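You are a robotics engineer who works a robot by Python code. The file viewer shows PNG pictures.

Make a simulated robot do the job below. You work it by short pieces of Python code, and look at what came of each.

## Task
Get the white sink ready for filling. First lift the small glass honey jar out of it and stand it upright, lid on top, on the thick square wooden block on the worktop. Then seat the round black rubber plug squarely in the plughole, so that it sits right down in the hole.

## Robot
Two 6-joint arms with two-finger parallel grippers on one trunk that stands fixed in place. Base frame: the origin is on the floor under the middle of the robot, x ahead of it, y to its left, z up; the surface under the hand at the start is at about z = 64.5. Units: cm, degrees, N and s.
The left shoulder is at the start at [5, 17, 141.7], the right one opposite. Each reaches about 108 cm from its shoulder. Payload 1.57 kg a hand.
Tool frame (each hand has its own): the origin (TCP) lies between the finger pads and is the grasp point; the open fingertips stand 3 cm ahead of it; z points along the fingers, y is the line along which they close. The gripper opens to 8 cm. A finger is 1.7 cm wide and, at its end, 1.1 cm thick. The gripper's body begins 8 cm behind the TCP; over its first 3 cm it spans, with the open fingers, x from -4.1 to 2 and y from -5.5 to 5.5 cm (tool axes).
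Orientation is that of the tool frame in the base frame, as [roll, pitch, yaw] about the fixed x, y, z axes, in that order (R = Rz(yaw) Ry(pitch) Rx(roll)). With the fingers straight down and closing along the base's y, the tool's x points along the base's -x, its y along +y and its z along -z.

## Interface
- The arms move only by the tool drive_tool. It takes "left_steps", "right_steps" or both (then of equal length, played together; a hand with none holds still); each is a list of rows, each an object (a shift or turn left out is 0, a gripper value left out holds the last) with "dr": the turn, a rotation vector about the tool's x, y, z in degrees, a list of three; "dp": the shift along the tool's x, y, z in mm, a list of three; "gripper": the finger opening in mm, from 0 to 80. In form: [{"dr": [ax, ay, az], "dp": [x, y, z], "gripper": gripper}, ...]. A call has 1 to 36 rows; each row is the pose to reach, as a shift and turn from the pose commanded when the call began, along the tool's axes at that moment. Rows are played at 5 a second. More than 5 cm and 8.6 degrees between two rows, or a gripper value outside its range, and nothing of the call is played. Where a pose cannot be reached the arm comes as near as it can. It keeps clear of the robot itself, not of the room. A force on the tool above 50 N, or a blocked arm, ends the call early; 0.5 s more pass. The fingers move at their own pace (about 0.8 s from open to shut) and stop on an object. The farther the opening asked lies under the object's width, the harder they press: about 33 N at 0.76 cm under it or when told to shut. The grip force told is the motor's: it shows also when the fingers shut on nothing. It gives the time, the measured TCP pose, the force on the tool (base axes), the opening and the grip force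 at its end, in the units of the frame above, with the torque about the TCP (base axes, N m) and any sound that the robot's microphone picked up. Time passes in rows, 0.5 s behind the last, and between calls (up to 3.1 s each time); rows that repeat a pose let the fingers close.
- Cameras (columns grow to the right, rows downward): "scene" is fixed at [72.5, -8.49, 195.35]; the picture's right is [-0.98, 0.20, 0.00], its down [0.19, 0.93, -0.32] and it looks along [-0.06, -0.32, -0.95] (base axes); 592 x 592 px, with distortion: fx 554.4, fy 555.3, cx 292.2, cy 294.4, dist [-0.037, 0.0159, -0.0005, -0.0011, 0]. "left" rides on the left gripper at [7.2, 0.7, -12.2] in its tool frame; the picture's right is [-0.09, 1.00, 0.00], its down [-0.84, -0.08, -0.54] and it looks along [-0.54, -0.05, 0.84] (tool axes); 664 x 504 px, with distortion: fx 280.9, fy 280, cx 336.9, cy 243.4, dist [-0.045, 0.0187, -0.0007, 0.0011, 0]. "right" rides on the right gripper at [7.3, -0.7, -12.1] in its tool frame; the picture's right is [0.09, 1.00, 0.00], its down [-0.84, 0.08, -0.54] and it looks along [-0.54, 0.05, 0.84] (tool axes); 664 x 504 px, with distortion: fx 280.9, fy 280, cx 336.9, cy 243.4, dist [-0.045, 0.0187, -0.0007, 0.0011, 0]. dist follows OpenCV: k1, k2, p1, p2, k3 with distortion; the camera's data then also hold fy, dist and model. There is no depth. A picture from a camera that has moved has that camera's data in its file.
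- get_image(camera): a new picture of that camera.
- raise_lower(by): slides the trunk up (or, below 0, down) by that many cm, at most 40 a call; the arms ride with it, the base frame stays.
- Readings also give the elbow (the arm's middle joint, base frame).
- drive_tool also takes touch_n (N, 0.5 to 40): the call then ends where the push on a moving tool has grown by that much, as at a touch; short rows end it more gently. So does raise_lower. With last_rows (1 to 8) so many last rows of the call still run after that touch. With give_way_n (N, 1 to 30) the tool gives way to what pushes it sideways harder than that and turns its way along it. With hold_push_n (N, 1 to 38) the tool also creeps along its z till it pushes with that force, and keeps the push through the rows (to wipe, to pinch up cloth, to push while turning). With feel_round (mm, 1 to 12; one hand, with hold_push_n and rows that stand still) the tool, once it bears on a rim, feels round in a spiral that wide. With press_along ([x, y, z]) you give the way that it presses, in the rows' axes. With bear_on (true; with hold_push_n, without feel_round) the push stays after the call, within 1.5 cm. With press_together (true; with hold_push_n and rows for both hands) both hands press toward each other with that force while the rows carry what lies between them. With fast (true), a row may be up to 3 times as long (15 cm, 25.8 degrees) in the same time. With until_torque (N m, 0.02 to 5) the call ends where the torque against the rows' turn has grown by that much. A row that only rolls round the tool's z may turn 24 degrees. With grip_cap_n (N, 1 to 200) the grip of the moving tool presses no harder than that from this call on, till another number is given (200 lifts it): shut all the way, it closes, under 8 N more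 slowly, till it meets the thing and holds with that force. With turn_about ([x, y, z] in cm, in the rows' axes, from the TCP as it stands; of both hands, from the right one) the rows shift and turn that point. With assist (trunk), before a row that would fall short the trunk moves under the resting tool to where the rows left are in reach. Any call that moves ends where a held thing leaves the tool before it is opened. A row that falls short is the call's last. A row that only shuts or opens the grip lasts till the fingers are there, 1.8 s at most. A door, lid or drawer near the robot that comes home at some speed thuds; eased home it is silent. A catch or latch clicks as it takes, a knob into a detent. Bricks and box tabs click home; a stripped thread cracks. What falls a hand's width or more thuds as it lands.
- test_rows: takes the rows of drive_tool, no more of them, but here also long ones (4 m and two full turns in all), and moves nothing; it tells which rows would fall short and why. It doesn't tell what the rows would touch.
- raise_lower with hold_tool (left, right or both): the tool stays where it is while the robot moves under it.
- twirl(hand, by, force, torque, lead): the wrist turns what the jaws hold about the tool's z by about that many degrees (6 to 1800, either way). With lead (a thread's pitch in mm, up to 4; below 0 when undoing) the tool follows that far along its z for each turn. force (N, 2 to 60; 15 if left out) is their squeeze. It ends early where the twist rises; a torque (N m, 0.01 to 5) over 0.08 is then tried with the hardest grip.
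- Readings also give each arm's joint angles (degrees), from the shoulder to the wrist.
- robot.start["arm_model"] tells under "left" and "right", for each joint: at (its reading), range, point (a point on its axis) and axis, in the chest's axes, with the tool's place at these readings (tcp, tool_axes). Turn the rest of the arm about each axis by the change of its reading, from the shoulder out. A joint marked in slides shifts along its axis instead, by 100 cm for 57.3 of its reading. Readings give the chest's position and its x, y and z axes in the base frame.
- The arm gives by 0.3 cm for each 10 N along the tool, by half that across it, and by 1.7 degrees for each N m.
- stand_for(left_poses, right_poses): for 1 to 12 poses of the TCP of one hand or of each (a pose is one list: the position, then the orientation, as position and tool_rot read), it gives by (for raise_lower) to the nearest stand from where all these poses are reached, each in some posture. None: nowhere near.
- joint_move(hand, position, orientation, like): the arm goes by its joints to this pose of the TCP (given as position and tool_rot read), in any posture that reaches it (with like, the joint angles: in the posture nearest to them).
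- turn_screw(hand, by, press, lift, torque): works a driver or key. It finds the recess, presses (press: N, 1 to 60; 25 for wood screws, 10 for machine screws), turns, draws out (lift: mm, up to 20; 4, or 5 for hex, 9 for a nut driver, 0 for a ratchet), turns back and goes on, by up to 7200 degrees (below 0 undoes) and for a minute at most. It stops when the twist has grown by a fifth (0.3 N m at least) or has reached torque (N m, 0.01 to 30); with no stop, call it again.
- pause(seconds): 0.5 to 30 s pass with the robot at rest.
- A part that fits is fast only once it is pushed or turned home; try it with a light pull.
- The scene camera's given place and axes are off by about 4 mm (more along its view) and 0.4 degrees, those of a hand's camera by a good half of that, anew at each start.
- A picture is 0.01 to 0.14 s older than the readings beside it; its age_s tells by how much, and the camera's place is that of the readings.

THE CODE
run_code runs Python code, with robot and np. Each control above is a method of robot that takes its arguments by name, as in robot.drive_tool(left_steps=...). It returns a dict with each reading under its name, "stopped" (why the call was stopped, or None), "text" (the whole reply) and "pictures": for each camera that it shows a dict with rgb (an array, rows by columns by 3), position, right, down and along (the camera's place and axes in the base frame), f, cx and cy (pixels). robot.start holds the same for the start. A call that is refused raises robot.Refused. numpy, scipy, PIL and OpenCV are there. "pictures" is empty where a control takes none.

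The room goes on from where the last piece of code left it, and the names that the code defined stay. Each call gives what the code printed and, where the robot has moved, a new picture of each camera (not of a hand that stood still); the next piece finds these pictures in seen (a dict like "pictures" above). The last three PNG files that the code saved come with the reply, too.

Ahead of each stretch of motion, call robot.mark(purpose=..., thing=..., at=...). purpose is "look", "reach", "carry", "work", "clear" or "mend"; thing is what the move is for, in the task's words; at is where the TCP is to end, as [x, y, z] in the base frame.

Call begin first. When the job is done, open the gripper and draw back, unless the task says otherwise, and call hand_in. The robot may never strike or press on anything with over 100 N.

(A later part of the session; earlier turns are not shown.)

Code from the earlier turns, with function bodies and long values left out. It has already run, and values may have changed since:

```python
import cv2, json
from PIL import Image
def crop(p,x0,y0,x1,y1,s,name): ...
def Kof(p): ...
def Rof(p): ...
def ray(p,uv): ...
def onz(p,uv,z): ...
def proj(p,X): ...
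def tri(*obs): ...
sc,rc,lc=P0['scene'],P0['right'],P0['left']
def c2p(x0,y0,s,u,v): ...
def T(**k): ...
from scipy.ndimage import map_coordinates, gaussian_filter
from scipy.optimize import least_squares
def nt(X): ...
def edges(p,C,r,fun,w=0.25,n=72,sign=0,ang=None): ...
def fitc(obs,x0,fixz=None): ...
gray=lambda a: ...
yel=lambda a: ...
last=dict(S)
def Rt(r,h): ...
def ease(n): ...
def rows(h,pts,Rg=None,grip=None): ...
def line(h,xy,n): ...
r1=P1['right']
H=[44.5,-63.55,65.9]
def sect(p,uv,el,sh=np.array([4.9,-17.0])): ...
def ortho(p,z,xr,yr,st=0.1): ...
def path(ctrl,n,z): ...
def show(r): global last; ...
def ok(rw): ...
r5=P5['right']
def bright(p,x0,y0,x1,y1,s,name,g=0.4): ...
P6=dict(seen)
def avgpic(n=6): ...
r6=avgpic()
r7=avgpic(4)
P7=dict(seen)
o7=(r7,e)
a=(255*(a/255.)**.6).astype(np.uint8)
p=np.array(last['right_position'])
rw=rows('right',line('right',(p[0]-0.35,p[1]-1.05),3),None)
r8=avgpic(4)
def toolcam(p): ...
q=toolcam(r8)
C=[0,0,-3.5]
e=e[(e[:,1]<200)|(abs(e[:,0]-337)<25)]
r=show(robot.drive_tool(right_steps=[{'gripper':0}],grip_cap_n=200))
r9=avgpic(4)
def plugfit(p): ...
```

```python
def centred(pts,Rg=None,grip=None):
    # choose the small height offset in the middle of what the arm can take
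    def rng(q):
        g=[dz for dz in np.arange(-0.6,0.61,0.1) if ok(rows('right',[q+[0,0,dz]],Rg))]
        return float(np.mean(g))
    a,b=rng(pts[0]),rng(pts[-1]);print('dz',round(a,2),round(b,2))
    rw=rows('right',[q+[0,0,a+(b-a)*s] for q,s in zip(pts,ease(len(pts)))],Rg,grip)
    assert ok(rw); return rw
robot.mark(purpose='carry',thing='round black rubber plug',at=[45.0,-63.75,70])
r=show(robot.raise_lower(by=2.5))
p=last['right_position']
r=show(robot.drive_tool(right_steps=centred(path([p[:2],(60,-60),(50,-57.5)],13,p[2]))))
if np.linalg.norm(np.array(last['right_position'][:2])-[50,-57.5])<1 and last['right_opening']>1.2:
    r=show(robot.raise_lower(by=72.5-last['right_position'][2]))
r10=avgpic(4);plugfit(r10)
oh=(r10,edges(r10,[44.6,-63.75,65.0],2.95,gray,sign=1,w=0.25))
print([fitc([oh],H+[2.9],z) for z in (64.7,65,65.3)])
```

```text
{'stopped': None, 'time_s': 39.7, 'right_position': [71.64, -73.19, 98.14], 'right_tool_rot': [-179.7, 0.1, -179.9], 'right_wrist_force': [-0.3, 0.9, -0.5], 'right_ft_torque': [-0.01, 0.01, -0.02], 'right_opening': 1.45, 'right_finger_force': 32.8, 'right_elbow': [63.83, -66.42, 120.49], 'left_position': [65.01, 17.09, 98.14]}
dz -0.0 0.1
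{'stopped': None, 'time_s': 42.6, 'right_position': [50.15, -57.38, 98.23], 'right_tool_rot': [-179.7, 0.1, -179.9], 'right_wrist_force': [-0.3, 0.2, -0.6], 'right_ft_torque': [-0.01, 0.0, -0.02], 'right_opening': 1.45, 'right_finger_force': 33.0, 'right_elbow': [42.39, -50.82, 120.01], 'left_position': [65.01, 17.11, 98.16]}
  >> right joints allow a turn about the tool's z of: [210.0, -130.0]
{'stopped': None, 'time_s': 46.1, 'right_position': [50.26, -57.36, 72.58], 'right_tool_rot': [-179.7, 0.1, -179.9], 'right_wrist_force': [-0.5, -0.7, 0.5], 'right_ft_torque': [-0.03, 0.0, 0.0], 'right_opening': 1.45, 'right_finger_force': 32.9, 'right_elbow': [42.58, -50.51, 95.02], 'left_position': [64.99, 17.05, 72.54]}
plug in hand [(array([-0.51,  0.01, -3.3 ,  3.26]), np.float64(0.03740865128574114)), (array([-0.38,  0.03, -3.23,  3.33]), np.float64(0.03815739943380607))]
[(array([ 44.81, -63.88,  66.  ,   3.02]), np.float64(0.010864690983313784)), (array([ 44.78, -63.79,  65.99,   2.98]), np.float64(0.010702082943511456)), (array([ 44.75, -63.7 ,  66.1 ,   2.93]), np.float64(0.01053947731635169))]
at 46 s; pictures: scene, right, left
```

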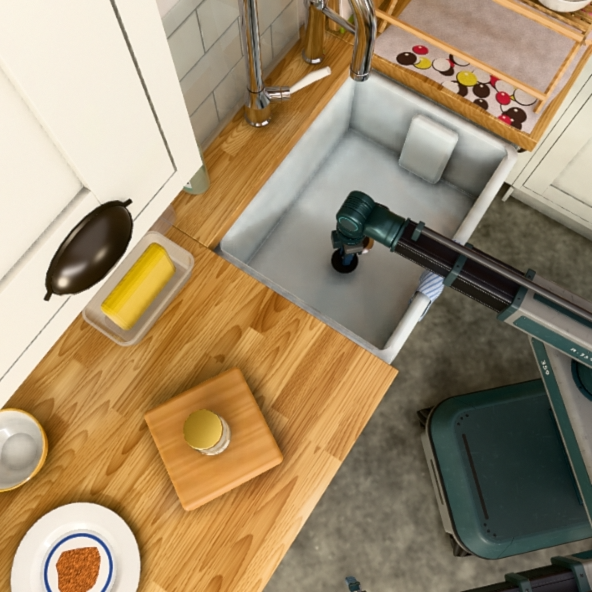

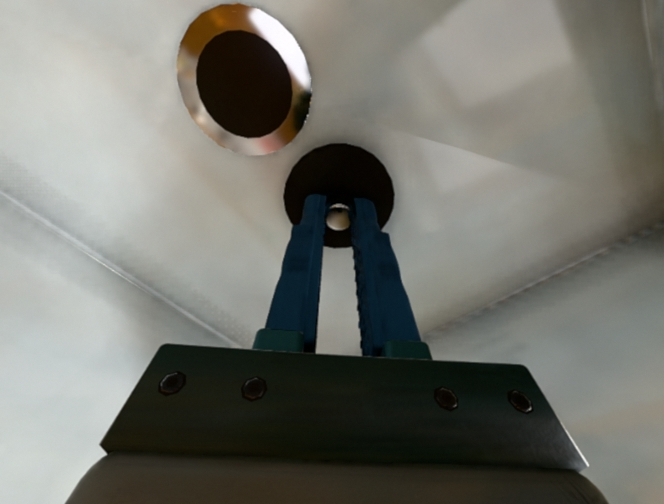

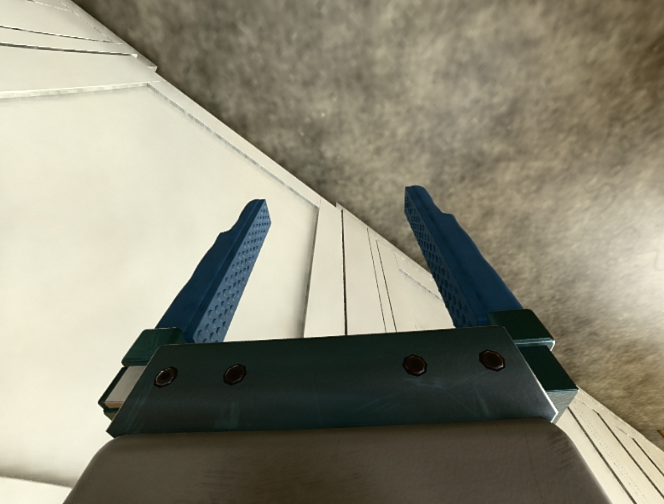

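```python
P10=dict(seen)
oo=(r10,edges(r10,[44.78,-63.79,65.0],4.2,lambda a:a.max(2)-a.min(2)+0.3*a.mean(2),w=0.1));print('ring outer',fitc([oo],H+[4.2],65.0))
r=show(robot.drive_tool(right_steps=centred(line('right',(45.15,-63.75),6))))
r11=avgpic(6);plugfit(r11)
crop({'rgb':(255*(r11['rgb']/255.)**0.45).astype(np.uint8)},265,100,415,260,6,'a.png')
print([fitc([(r11,edges(r11,[44.75,-63.75,65.0],2.97,gray,sign=1,w=0.2,ang=np.linspace(np.pi-1.3,np.pi+1.3,40)))],H+[2.9],z) for z in (64.7,65,65.3)])
```

```text
ring outer (array([ 44.76, -63.77,  65.9 ,   4.15]), np.float64(0.10175415044288381))
dz -0.0 -0.0
{'stopped': None, 'time_s': 47.8, 'right_position': [45.19, -63.82, 72.39], 'right_tool_rot': [-179.7, 0.1, -179.9], 'right_wrist_force': [-0.6, 0.6, -0.8], 'right_ft_torque': [-0.01, 0.0, 0.01], 'right_opening': 1.45, 'right_finger_force': 32.9, 'right_elbow': [38.26, -56.41, 94.55], 'left_position': [65.05, 17.01, 72.46]}
  >> right joints allow a turn about the tool's z of: [220.0, -120.0]
plug in hand [(array([-0.61,  0.  , -3.12,  3.26]), np.float64(0.16843825947433044)), (array([-0.48,  0.02, -3.23,  3.32]), np.float64(0.1719113759854569))]
[(array([ 44.86, -63.61,  65.9 ,   3.18]), np.float64(0.14058819685041998)), (array([ 44.75, -63.62,  65.9 ,   3.13]), np.float64(0.13848506814580663)), (array([ 44.65, -63.63,  65.89,   3.08]), np.float64(0.13638149063465355))]
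at 48 s; pictures: scene, right, a.png
```

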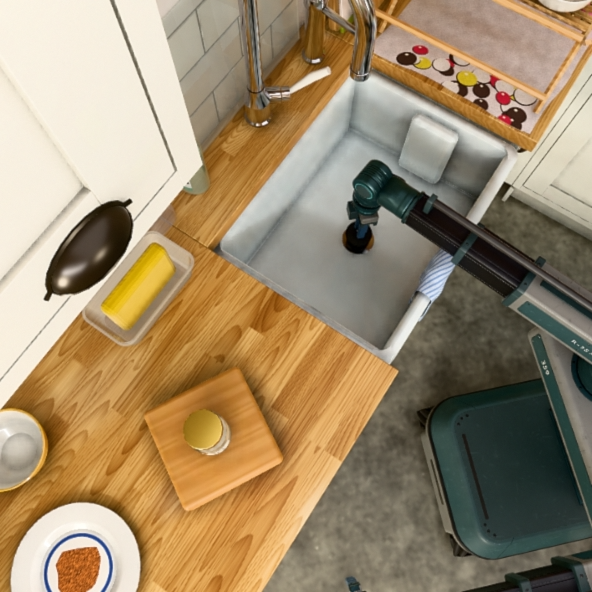

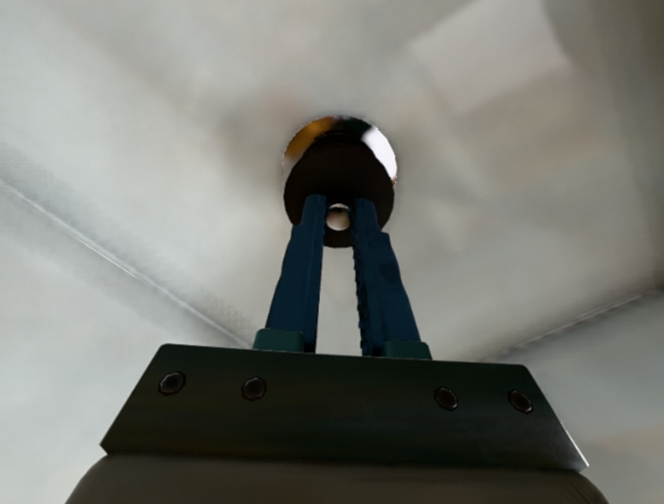

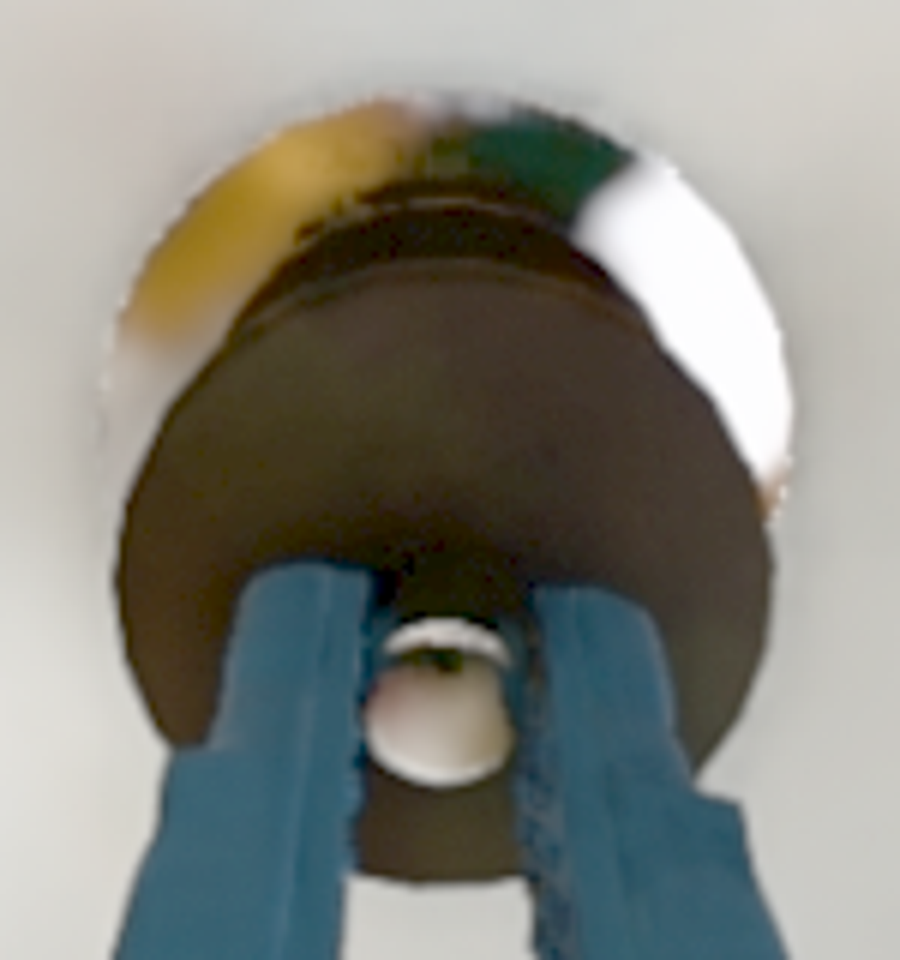

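```python
inner=[c2p(265,100,6,*uv) for uv in [(240,318),(275,270),(330,230),(400,207),(450,203),(500,211),(570,243),(605,272),(645,318)]]
outer=[c2p(265,100,6,*uv) for uv in [(102,400),(118,310),(190,200),(290,122),(390,96),(540,110),(660,165),(740,265),(785,360),(793,430)]]
q=toolcam(r11)
def fixr(p,pts,z,rad):
    r=least_squares(lambda x:[np.linalg.norm(onz(p,uv,z)[:2]-x)-rad for uv in pts],onz(p,(340,170),z)[:2]);return r.x,r.fun.std()
for z in (-7.1,-7.4,-7.7):
    print(z,fixr(q,inner,z,2.96),fitc([(q,outer)],[0,0,0,4.1],z))
print(fixr(r11,inner,65.05,2.96))
print('cloth lower corner',tri((r1,(540,27)),(sc,c2p(170,0,3,722,905))))
print('front inner rim corner',tri((rc,(477,164)),(sc,c2p(170,0,3,640,1050))))
crop(seen['scene'],392,180,552,340,6,'b.png')
```

```text
-7.1 (array([-0.49, -0.01]), np.float64(0.04570826910674362)) (array([-0.54,  0.03, -0.  ,  4.08]), np.float64(0.0355447822707777))
-7.4 (array([-0.44,  0.  ]), np.float64(0.03892523559854688)) (array([-0.44,  0.04,  0.  ,  4.15]), np.float64(0.036103290369736855))
-7.7 (array([-0.39,  0.01]), np.float64(0.03206811166791885)) (array([-0.33,  0.05, -0.13,  4.21]), np.float64(0.03666181514755425))
(array([ 44.59, -63.66]), np.float64(0.03537963737539683))
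cloth lower corner (array([ 39.98, -40.88,  79.45]), [0.5, 0.5])
front inner rim corner (array([ 49.81, -29.93,  87.35]), [0.07, 0.07])
at 48 s; pictures: b.png
```

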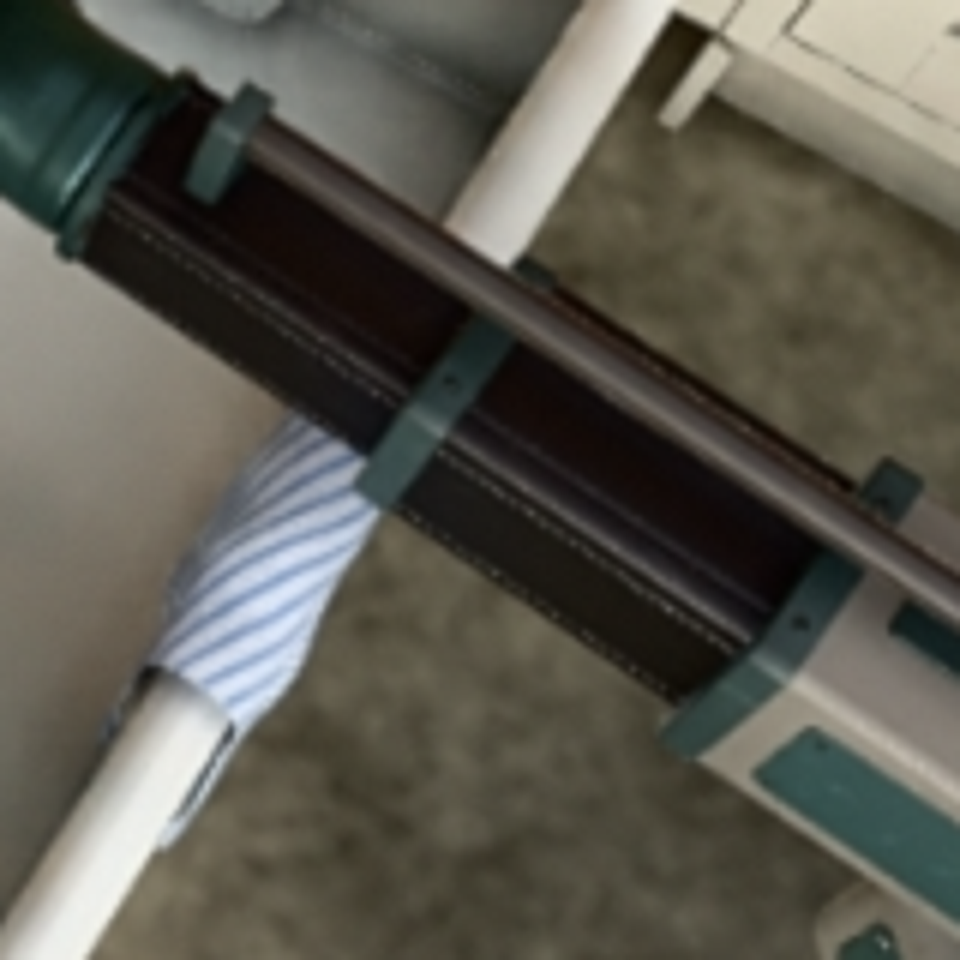

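```python
robot.mark(purpose='work',thing='round black rubber plug',at=[45.15,-63.8,68.8])
r=show(robot.raise_lower(by=-3.9,touch_n=10));print(r['text'])
r12=avgpic(6);plugfit(r12)
crop({'rgb':(255*(r12['rgb']/255.)**0.45).astype(np.uint8)},255,105,425,275,6,'a.png')
```

```text
{'stopped': 'the force on the tool changed by as much as was asked; the commanded pose is now the measured one', 'time_s': 50.5, 'right_position': [45.04, -63.87, 69.18], 'right_tool_rot': [-179.6, 0.2, -179.9], 'right_wrist_force': [0.1, 1.0, -0.8], 'right_ft_torque': [-0.01, -0.02, 0.02], 'right_opening': 1.45, 'right_finger_force': 33.3, 'right_elbow': [38.73, -56.29, 91.48], 'left_position': [65.13, 17.08, 69.2]}
  >> stopped: the force on the tool changed by as much as was asked; the commanded pose is now the measured one
time_s: 50.5
left_position: [65.13, 17.08, 69.2]
left_tool_rot: [179.9, -0.1, -180.0]
left_wrist_force: [-0.5, 0.7, 0.4]
left_ft_torque: [0.02, 0.04, 0.06]
left_opening: 8.01
left_finger_force: 0.1
left_joint angles: [0.1, 0.0, 4.0, 7.4, -0.1, -90.0, -0.1]
left_elbow: [54.96, 17.08, 91.57]
right_position: [45.04, -63.87, 69.18]
right_tool_rot: [-179.6, 0.2, -179.9]
right_wrist_force: [0.1, 1.0, -0.8]
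right_ft_torque: [-0.01, -0.02, 0.02]
right_opening: 1.45
right_finger_force: 33.3
right_joint angles: [49.4, 0.0, 6.3, 6.0, -0.1, -89.6, -49.5]
right_elbow: [38.73, -56.29, 91.48]
trunk travel left (down, up): [-41.8, 55.2]
chest position: [0.11, -0.05, 91.24]
chest axes: [[1.0, 0.0, -0.0011], [0.0, 1.0, 0.0007], [0.0011, -0.0007, 1.0]]
stopped: the force on the tool changed by as much as was asked; the commanded pose is now the measured one
plug in hand [(array([-0.53,  0.01, -3.45,  3.26]), np.float64(0.16054402006446059)), (array([-0.39,  0.02, -3.29,  3.33]), np.float64(0.16372940531328511))]
at 51 s; pictures: scene, right, left, a.png
```

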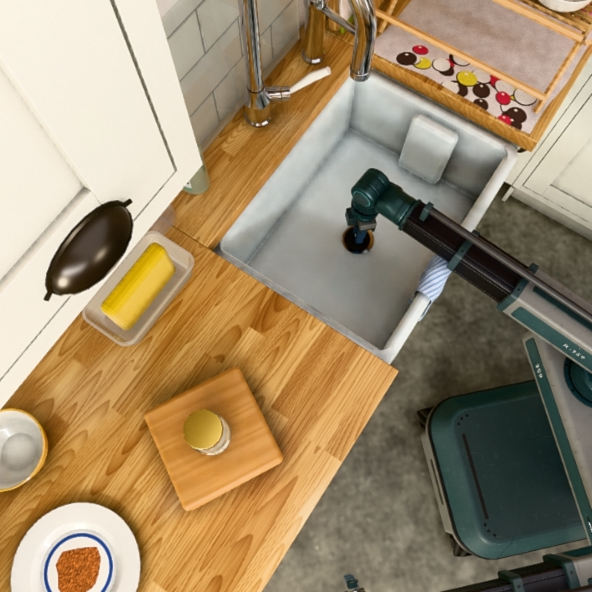

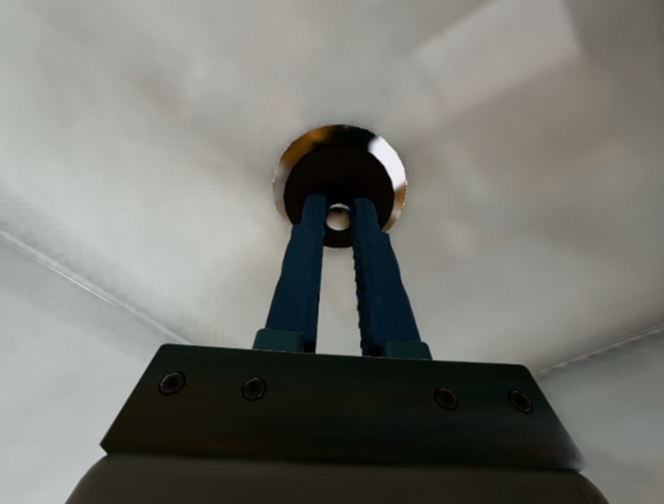

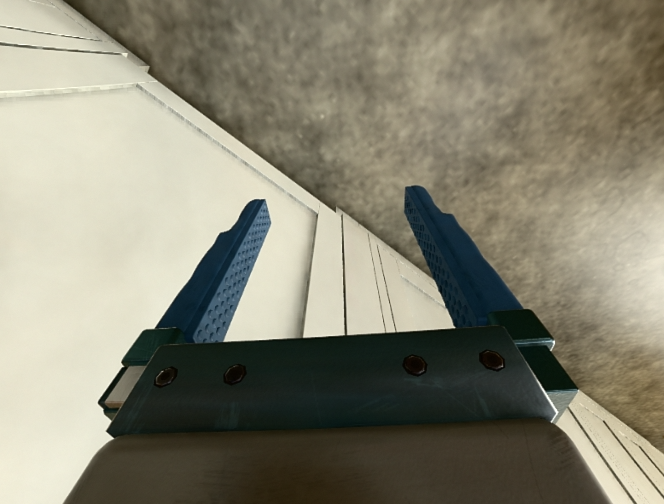

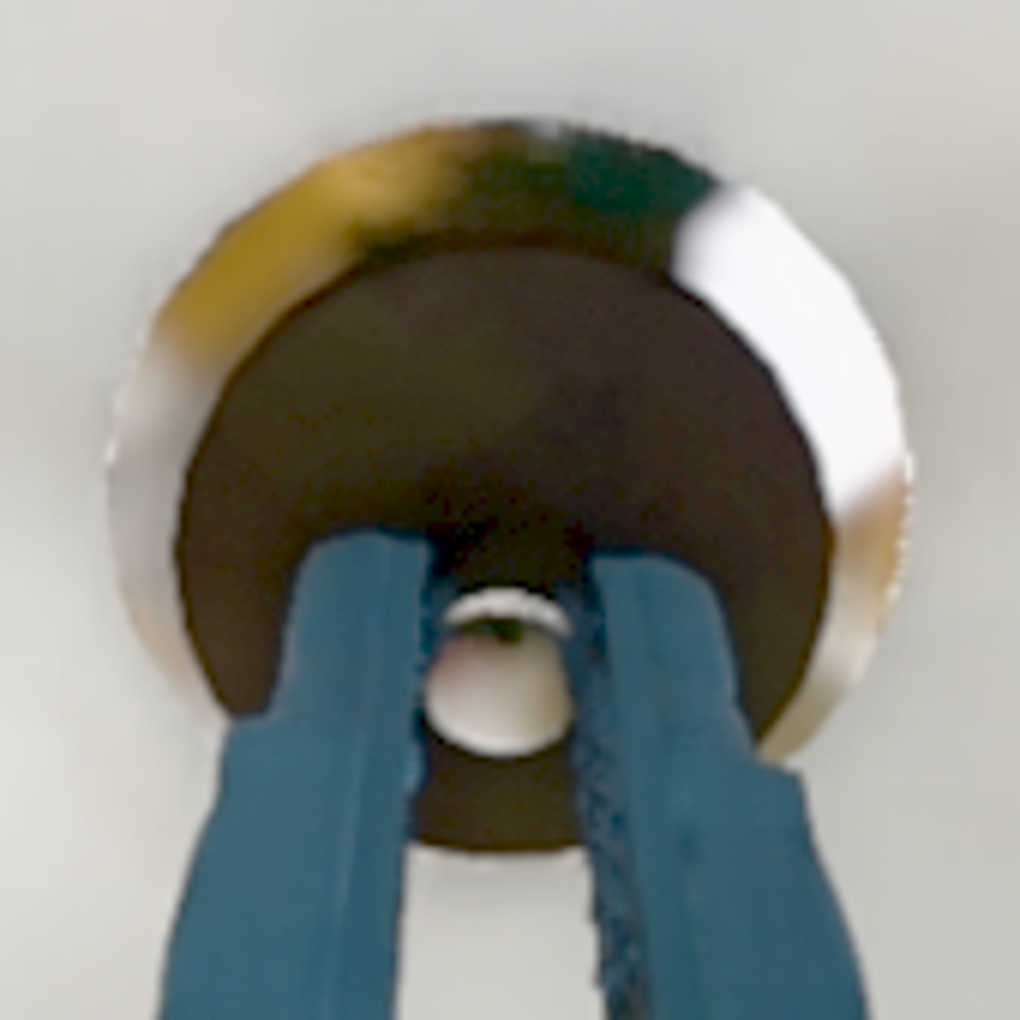

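```python
def ringfit(p,z0=-4.2):
    q=toolcam(p);pts=[]
    img=p['rgb'].astype(float)
    for a in np.linspace(np.pi-1.9,np.pi+1.9,70):
        s=np.linspace(3.85,4.6,51);uv=proj(q,np.array([-0.42,0.03,z0])+np.outer(s,[np.cos(a),np.sin(a),0]))
        v=np.array([map_coordinates(img[...,c],[uv[:,1],uv[:,0]],order=1) for c in range(3)]);g=np.linalg.norm(np.gradient(gaussian_filter(v,(0,2)),axis=1),axis=0)
        i=np.argmax(g)
        if g[i]>4: pts.append(uv[i])
    r=least_squares(lambda x:[np.linalg.norm(onz(q,uv,x[2])[:2]-x[:2])-4.15 for uv in pts],[-0.4,0,z0],loss='soft_l1',f_scale=0.03)
    print('ring in hand',r.x,len(pts),round(r.fun.std(),3))
ringfit(r11,-7.4);ringfit(r12)
r=show(robot.raise_lower(by=-0.7));print(r['chest position'])
r13=avgpic(6);ringfit(r13,-4.0);plugfit(r13)
crop({'rgb':(255*(r13['rgb']/255.)**0.45).astype(np.uint8)},255,105,425,275,6,'a.png')
```

```text
ring in hand [-0.42  0.06 -7.49] 63 0.094
ring in hand [-0.42  0.07 -4.26] 66 0.039
{'stopped': None, 'time_s': 51.3, 'right_position': [45.03, -63.85, 68.68], 'right_tool_rot': [-179.5, 0.3, -179.9], 'right_wrist_force': [0.8, -2.6, 44.3], 'right_ft_torque': [0.05, -0.04, -0.03], 'right_opening': 1.46, 'right_finger_force': 33.0, 'right_elbow': [38.46, -56.21, 90.51], 'left_position': [64.73, 17.17, 68.62]}
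[-0.09, 0.16, 90.64]
ring in hand [-0.39  0.05 -3.85] 69 0.038
plug in hand [(array([-0.37,  0.03, -3.3 ,  3.33]), np.float64(0.15405104849897752)), (array([-0.23,  0.04, -3.3 ,  3.4 ]), np.float64(0.15712831302371208))]
at 51 s; pictures: scene, right, left, a.png
```

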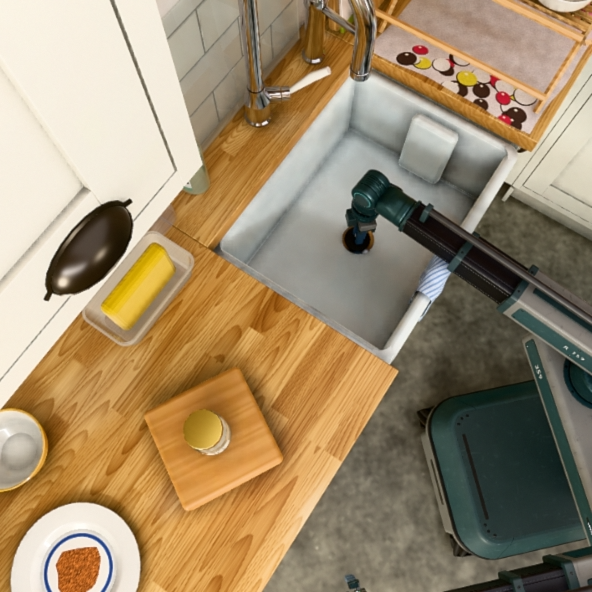

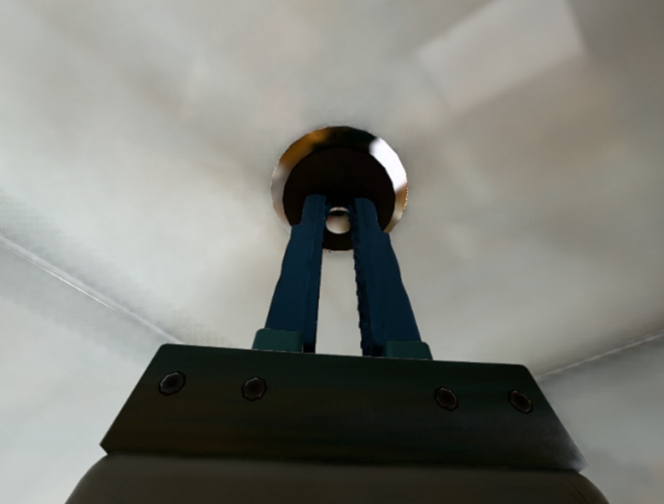

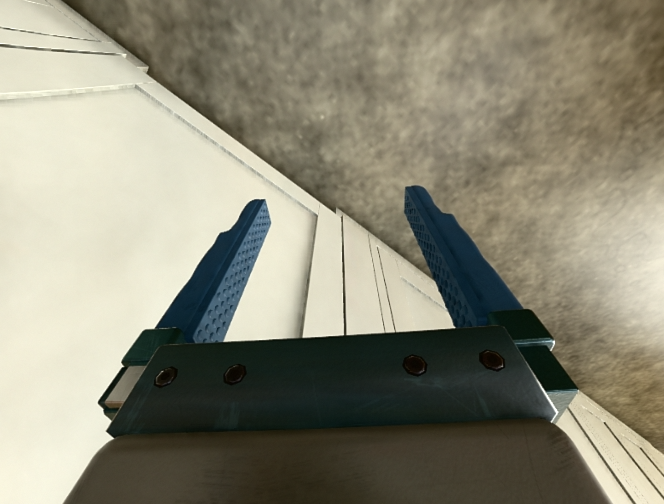

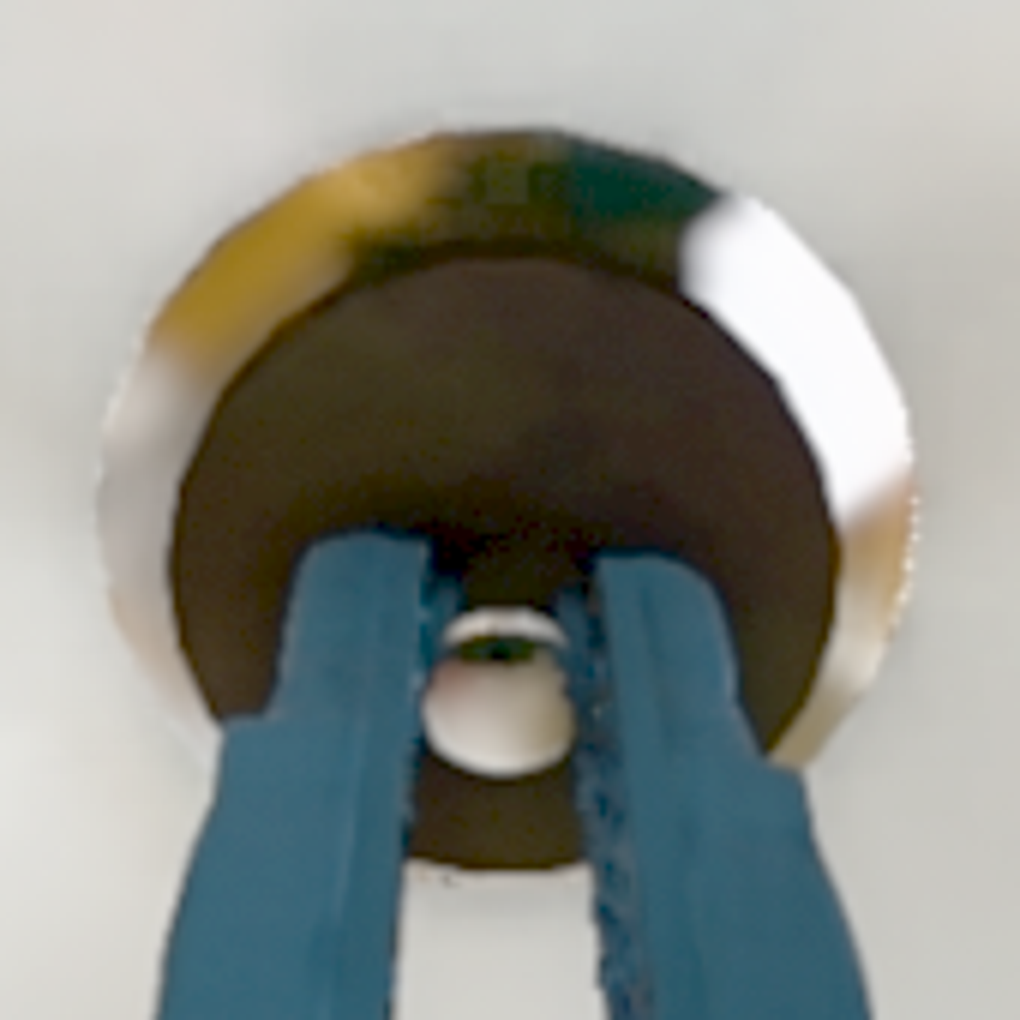

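```python
r=show(robot.raise_lower(by=0.25));print(r['chest position'])
r14=avgpic(6);ringfit(r14,-3.9);plugfit(r14)
crop({'rgb':(255*(r14['rgb']/255.)**0.45).astype(np.uint8)},255,105,425,275,6,'a.png')
```

```text
{'stopped': None, 'time_s': 51.8, 'right_position': [45.03, -63.85, 68.69], 'right_tool_rot': [-179.6, 0.3, -179.9], 'right_wrist_force': [0.1, -0.7, 21.7], 'right_ft_torque': [-0.01, -0.02, 0.03], 'right_opening': 1.45, 'right_finger_force': 33.0, 'right_elbow': [38.31, -56.1, 90.77], 'left_position': [64.96, 17.25, 68.71]}
[0.03, 0.05, 90.65]
ring in hand [-0.39  0.04 -3.89] 66 0.038
plug in hand [(array([-0.37,  0.03, -3.3 ,  3.33]), np.float64(0.15561707764598787)), (array([-0.23,  0.04, -3.3 ,  3.4 ]), np.float64(0.15871606623827003))]
at 52 s; pictures: scene, a.png
```

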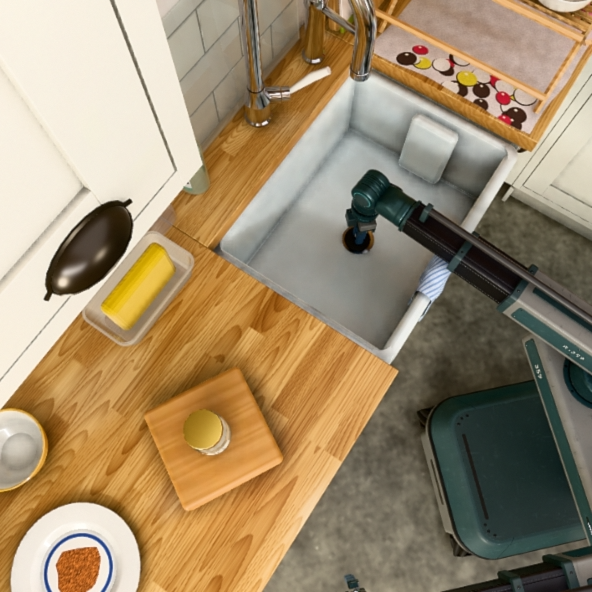

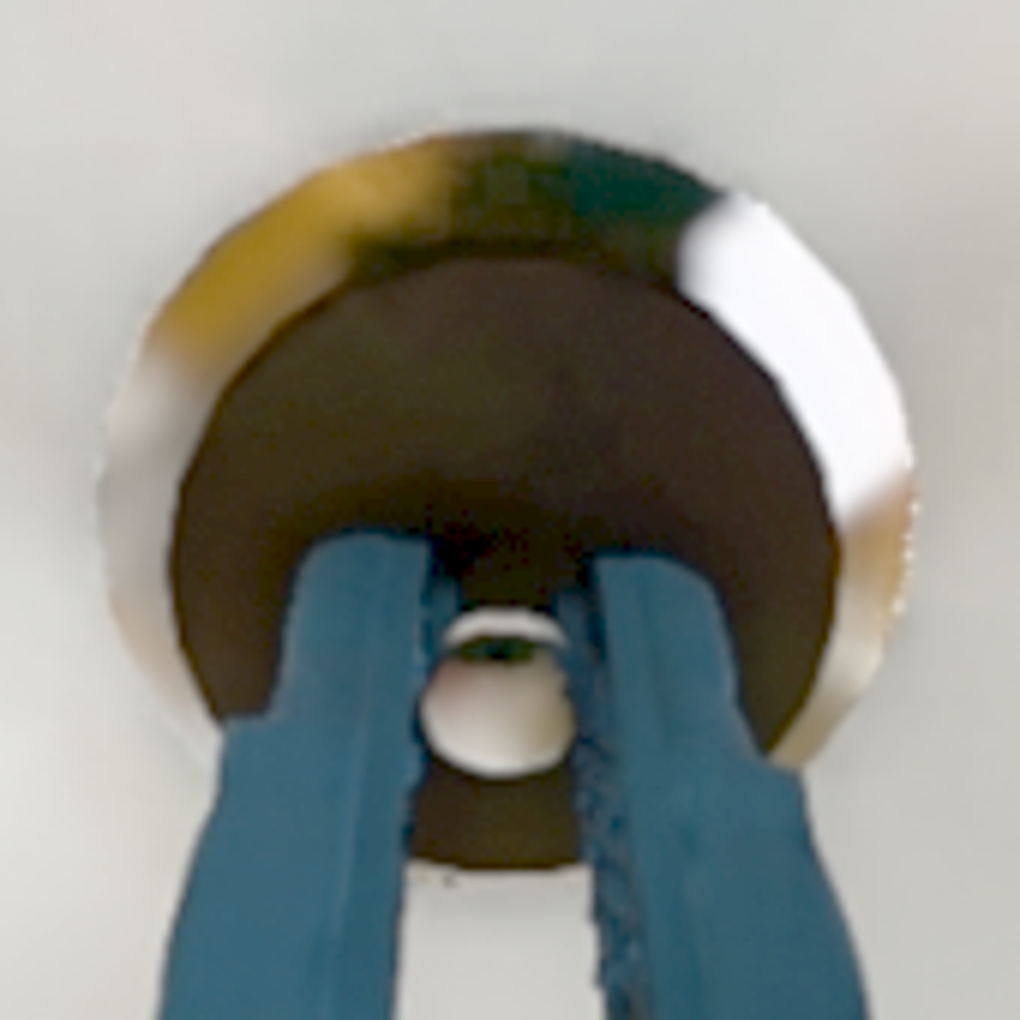

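```python
robot.mark(purpose='clear',thing='round black rubber plug',at=[45.05,-63.85,90])
r=show(robot.raise_lower(by=0.27))
r15=avgpic(4);ringfit(r15,-3.9);plugfit(r15)
if r['right_wrist_force'][2]<8:
    r=show(robot.drive_tool(right_steps=[{'gripper':45}]))
    r16=avgpic(6);ringfit(r16,-3.9)
    crop({'rgb':(255*(r16['rgb']/255.)**0.45).astype(np.uint8)},255,105,425,275,6,'a.png')
```

```text
{'stopped': None, 'time_s': 52.6, 'right_position': [45.19, -63.82, 69.01], 'right_tool_rot': [-179.8, 0.1, -179.8], 'right_wrist_force': [0.3, 0.5, -0.4], 'right_ft_torque': [0.01, -0.03, 0.01], 'right_opening': 1.45, 'right_finger_force': 33.2, 'right_elbow': [38.47, -56.05, 90.64], 'left_position': [65.07, 17.11, 69.03]}
ring in hand [-0.45  0.02 -4.06] 66 0.027
plug in hand [(array([-0.36,  0.03, -3.3 ,  3.34]), np.float64(0.15049016262365195)), (array([-0.23,  0.04, -3.3 ,  3.4 ]), np.float64(0.15347683253368707))]
{'stopped': None, 'time_s': 53.5, 'right_position': [45.16, -63.85, 69.02], 'right_tool_rot': [-179.8, 0.0, -179.8], 'right_wrist_force': [0.5, 0.2, 0.7], 'right_ft_torque': [0.0, -0.03, 0.0], 'right_opening': 4.48, 'right_finger_force': 0.0, 'right_elbow': [38.47, -56.05, 90.64], 'left_position': [65.04, 17.08, 69.03]}
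  >> right joints allow a turn about the tool's z of: [220.0, -120.0]
ring in hand [-0.41  0.05 -4.07] 68 0.084
at 54 s; pictures: scene, right, a.png
```

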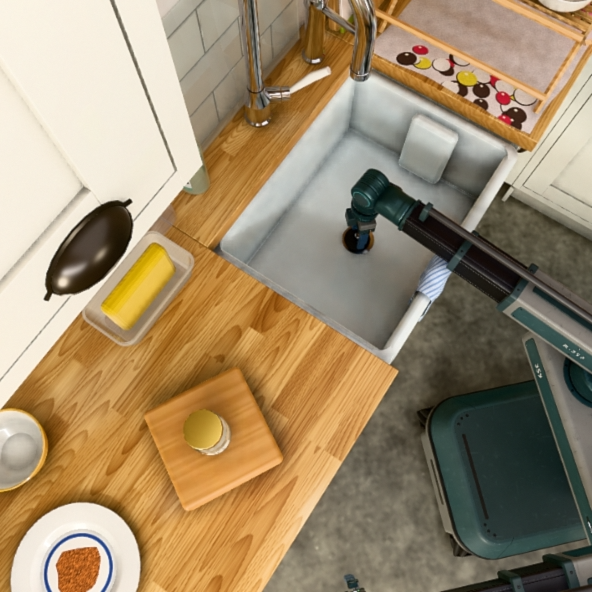

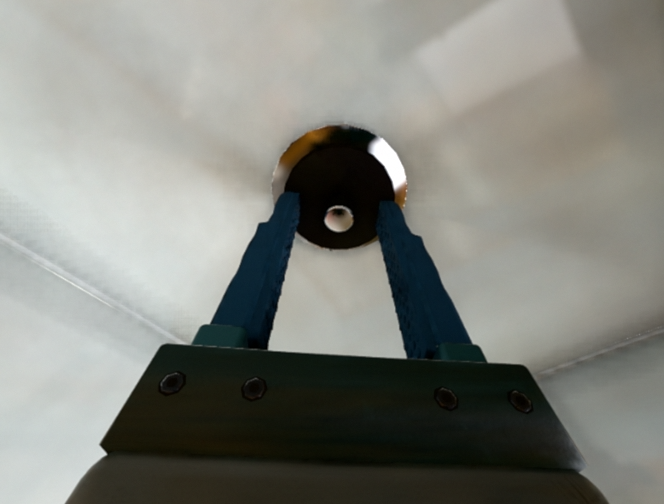

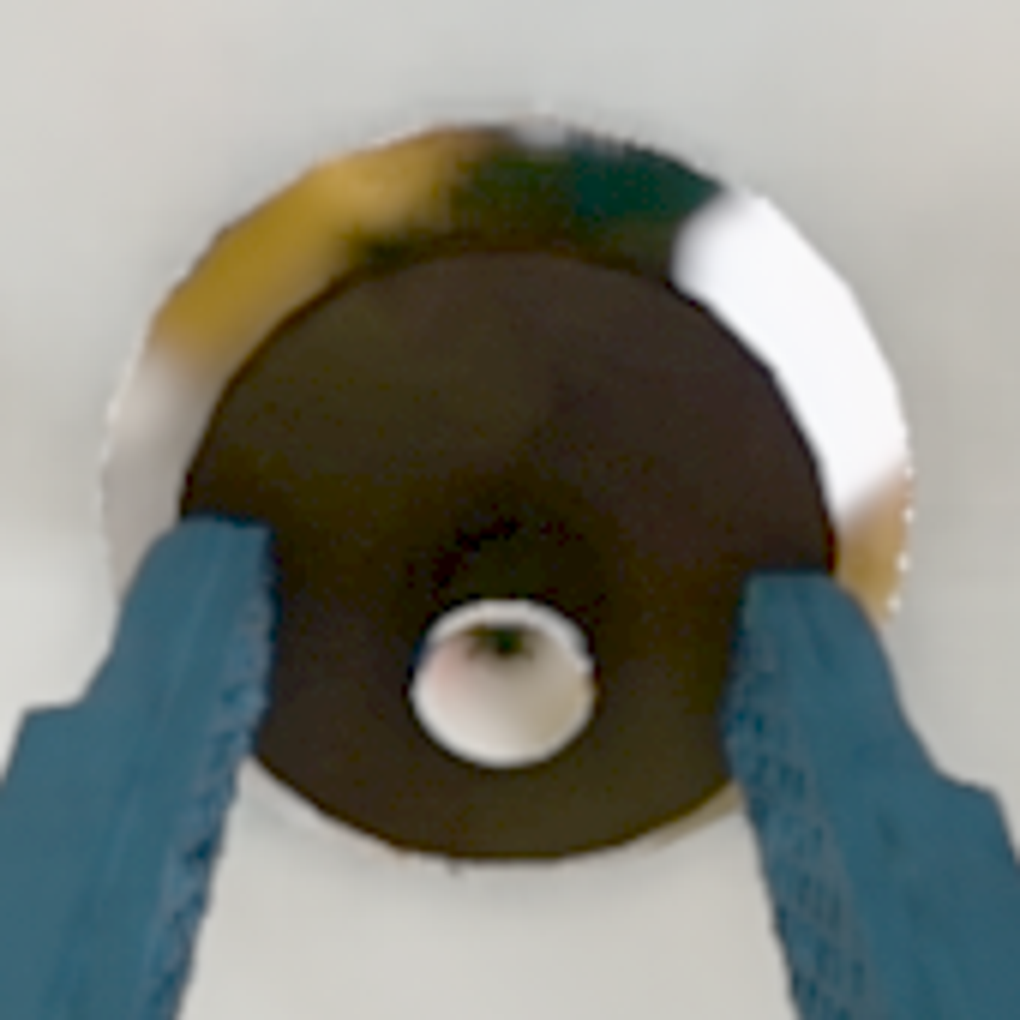

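```python
robot.mark(purpose='clear',thing='round black rubber plug',at=[45.15,-63.85,92])
r=show(robot.raise_lower(by=23))
r17=avgpic(6)
s17=robot.get_image(camera='scene')['pictures']['scene']
uv=proj(r17,[44.7,-63.75,65.3])[0].astype(int)
bright(r17,uv[0]-45,uv[1]-45,uv[0]+45,uv[1]+45,10,'a.png',0.6)
bright(s17,330,210,390,270,12,'b.png',0.6)
crop(s17,130,350,300,520,5,'c.png')
print('knob',onz(r17,c2p(255,105,6,503,690),67.7) if 0 else '')
print('disc',fitc([(r17,edges(r17,[44.7,-63.75,65.65],3.33,gray,sign=1,w=0.12))],H+[3.3],65.65))
print('lid',fitc([(s17,edges(s17,[84.7,-19.1,107.7],3.05,lambda a:a[...,1]/(a[...,0]+1),w=0.25))],[84.7,-19.1,107.7,3],107.7))
d=np.abs(s17['rgb'].astype(int)-sc['rgb'].astype(int)).max(2);Image.fromarray(np.clip(d*3,0,255).astype(np.uint8)).resize((888,888)).save('c.png')
```

```text
{'stopped': None, 'time_s': 56.7, 'right_position': [45.22, -63.85, 91.9], 'right_tool_rot': [-179.8, 0.0, -179.8], 'right_wrist_force': [-0.3, -0.2, -0.2], 'right_ft_torque': [0.02, 0.0, 0.0], 'right_opening': 4.48, 'right_finger_force': 0.1, 'right_elbow': [38.34, -56.28, 113.95], 'left_position': [65.06, 17.08, 91.98]}
knob 
disc (array([ 44.92, -63.75,  65.9 ,   3.36]), np.float64(0.08593490684807065))
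lid (array([ 84.43, -19.06, 107.7 ,   3.08]), np.float64(0.12751431106025163))
at 57 s; pictures: scene, right, left, a.png, b.png, c.png
```

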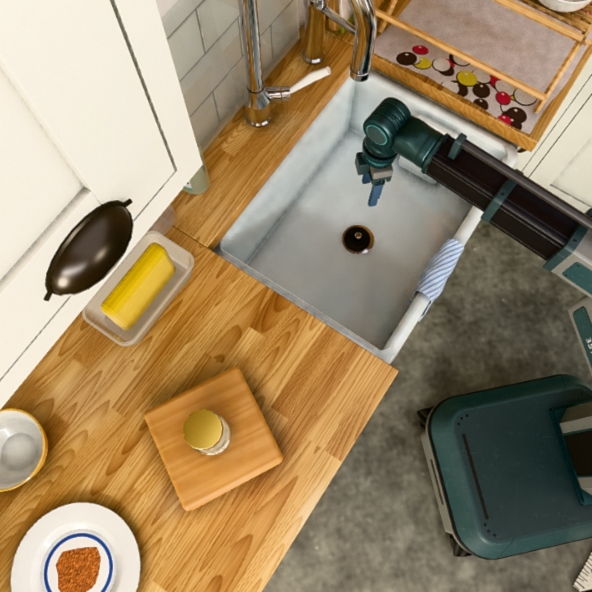

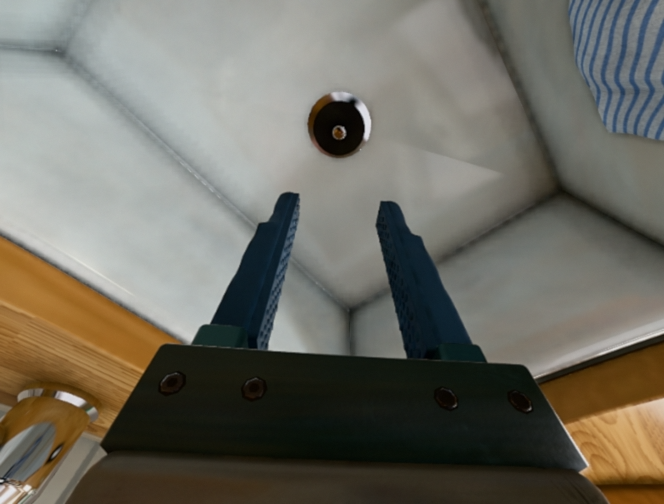

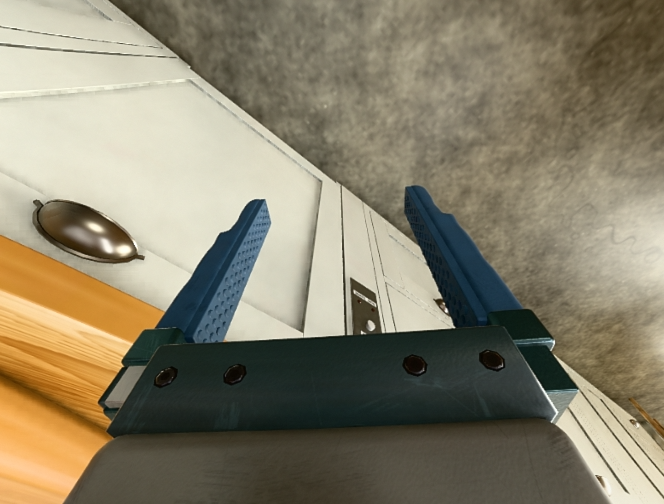

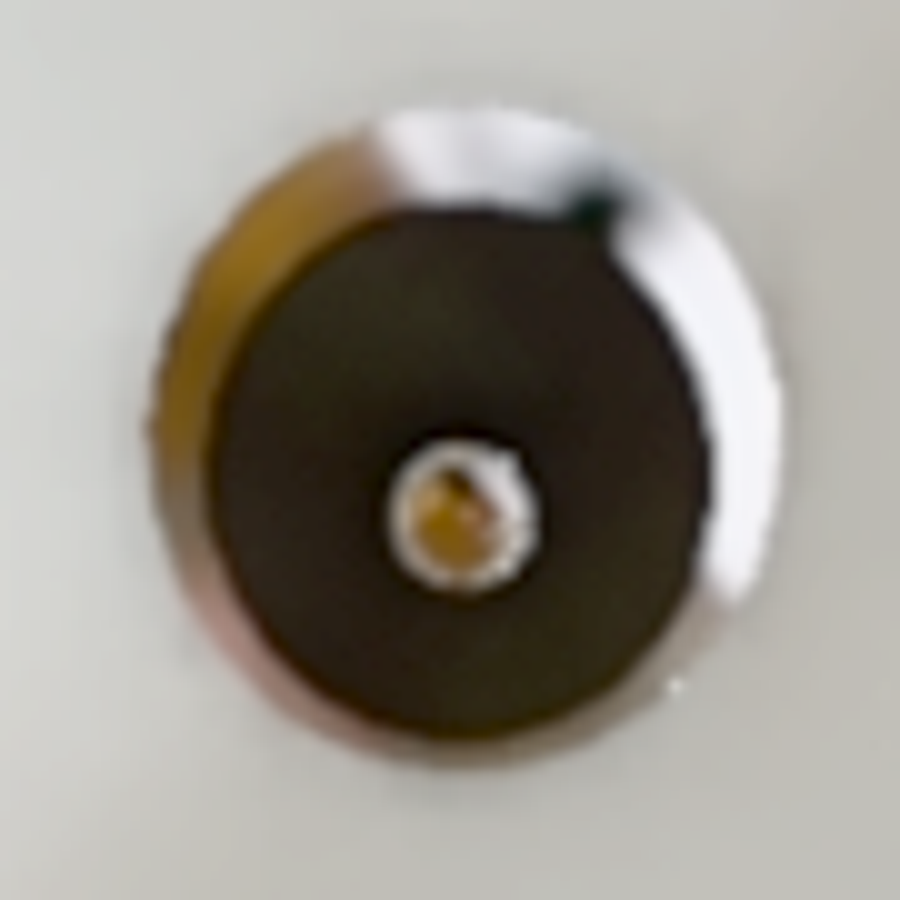

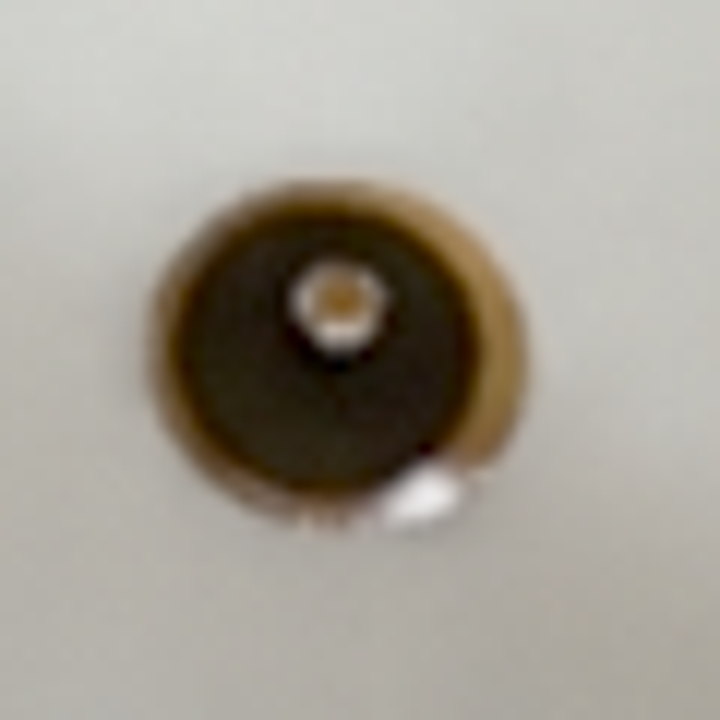

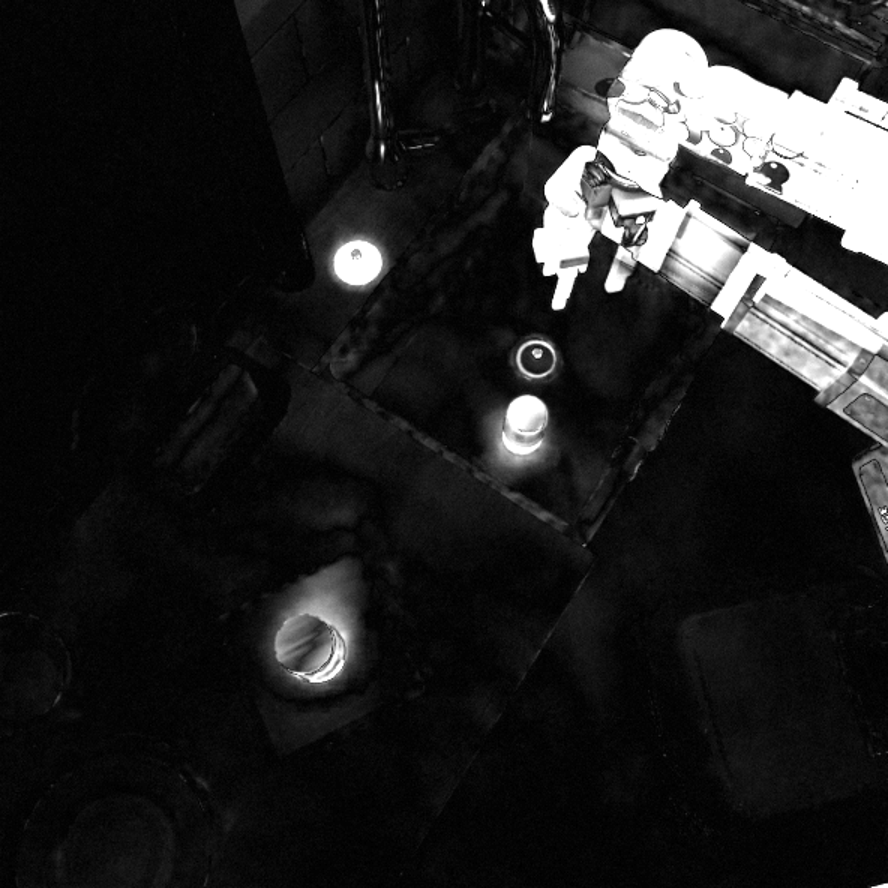

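```python
# worktop height from the same two views that gave the disc's top (92.15)
def hp(a):
    g=a.astype(float).mean(2);return gaussian_filter(g,1.5)-gaussian_filter(g,10)
best=[]
for z in np.arange(89.8,91.8,0.1):
    A=hp(ortho(r5,z,(66,80),(-52,-40),0.06));B=hp(ortho(r6,z,(66,80),(-52,-40),0.06))
    A2=hp(ortho(r5,z,(77,84),(-66,-60),0.06));B2=hp(ortho(r6,z,(77,84),(-66,-60),0.06))
    best.append((round(z,1),round(np.corrcoef(A2.ravel(),B2.ravel())[0,1],2)))
print(best)
a=np.vstack([np.hstack([ortho(p,z,(66,88),(-78,-56),0.06) for p in (r5,r6,r7)]) for z in (90.5,91.2)]);Image.fromarray(a).save('a.png')
# top views of the seated plug, on the ring's plane
def top(p,c,z=64.9):
    o=ortho(p,z,(c[0]-5.5,c[0]+5.49),(c[1]-5.5,c[1]+5.49),0.02);o=(255*(o/255.)**0.5).astype(np.uint8).copy()
    for k in range(0,550,50): cv2.line(o,(k+25,270),(k+25,280),(255,0,0),1);cv2.line(o,(270,k+25),(280,k+25),(255,0,0),1)
    return o
a=np.vstack([np.hstack([top(r10,(44.78,-63.8)),top(r1,(44.6,-63.8)),top(sc,(44.2,-63.9))]),np.hstack([top(r16,(44.75,-63.8)),top(r17,(44.7,-63.75)),top(s17,(44.2,-63.9))])]);Image.fromarray(a).save('b.png')
print(r16['position'],r17['position'])
```

```text
[(np.float64(89.8), np.float64(-0.08)), (np.float64(89.9), np.float64(-0.07)), (np.float64(90.0), np.float64(-0.07)), (np.float64(90.1), np.float64(-0.08)), (np.float64(90.2), np.float64(-0.1)), (np.float64(90.3), np.float64(-0.13)), (np.float64(90.4), np.float64(-0.16)), (np.float64(90.5), np.float64(-0.19)), (np.float64(90.6), np.float64(-0.21)), (np.float64(90.7), np.float64(-0.22)), (np.float64(90.8), np.float64(-0.19)), (np.float64(90.9), np.float64(-0.14)), (np.float64(91.0), np.float64(-0.06)), (np.float64(91.1), np.float64(0.04)), (np.float64(91.2), np.float64(0.13)), (np.float64(91.3), np.float64(0.2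)), (np.float64(91.4), np.float64(0.23)), (np.float64(91.5), np.float64(0.21)), (np.float64(91.6), np.float64(0.17)), (np.float64(91.7), np.float64(0.13))]
[ 37.86 -64.48  81.17] [ 37.86 -64.47 104.25]
at 57 s; pictures: a.png, b.png
```

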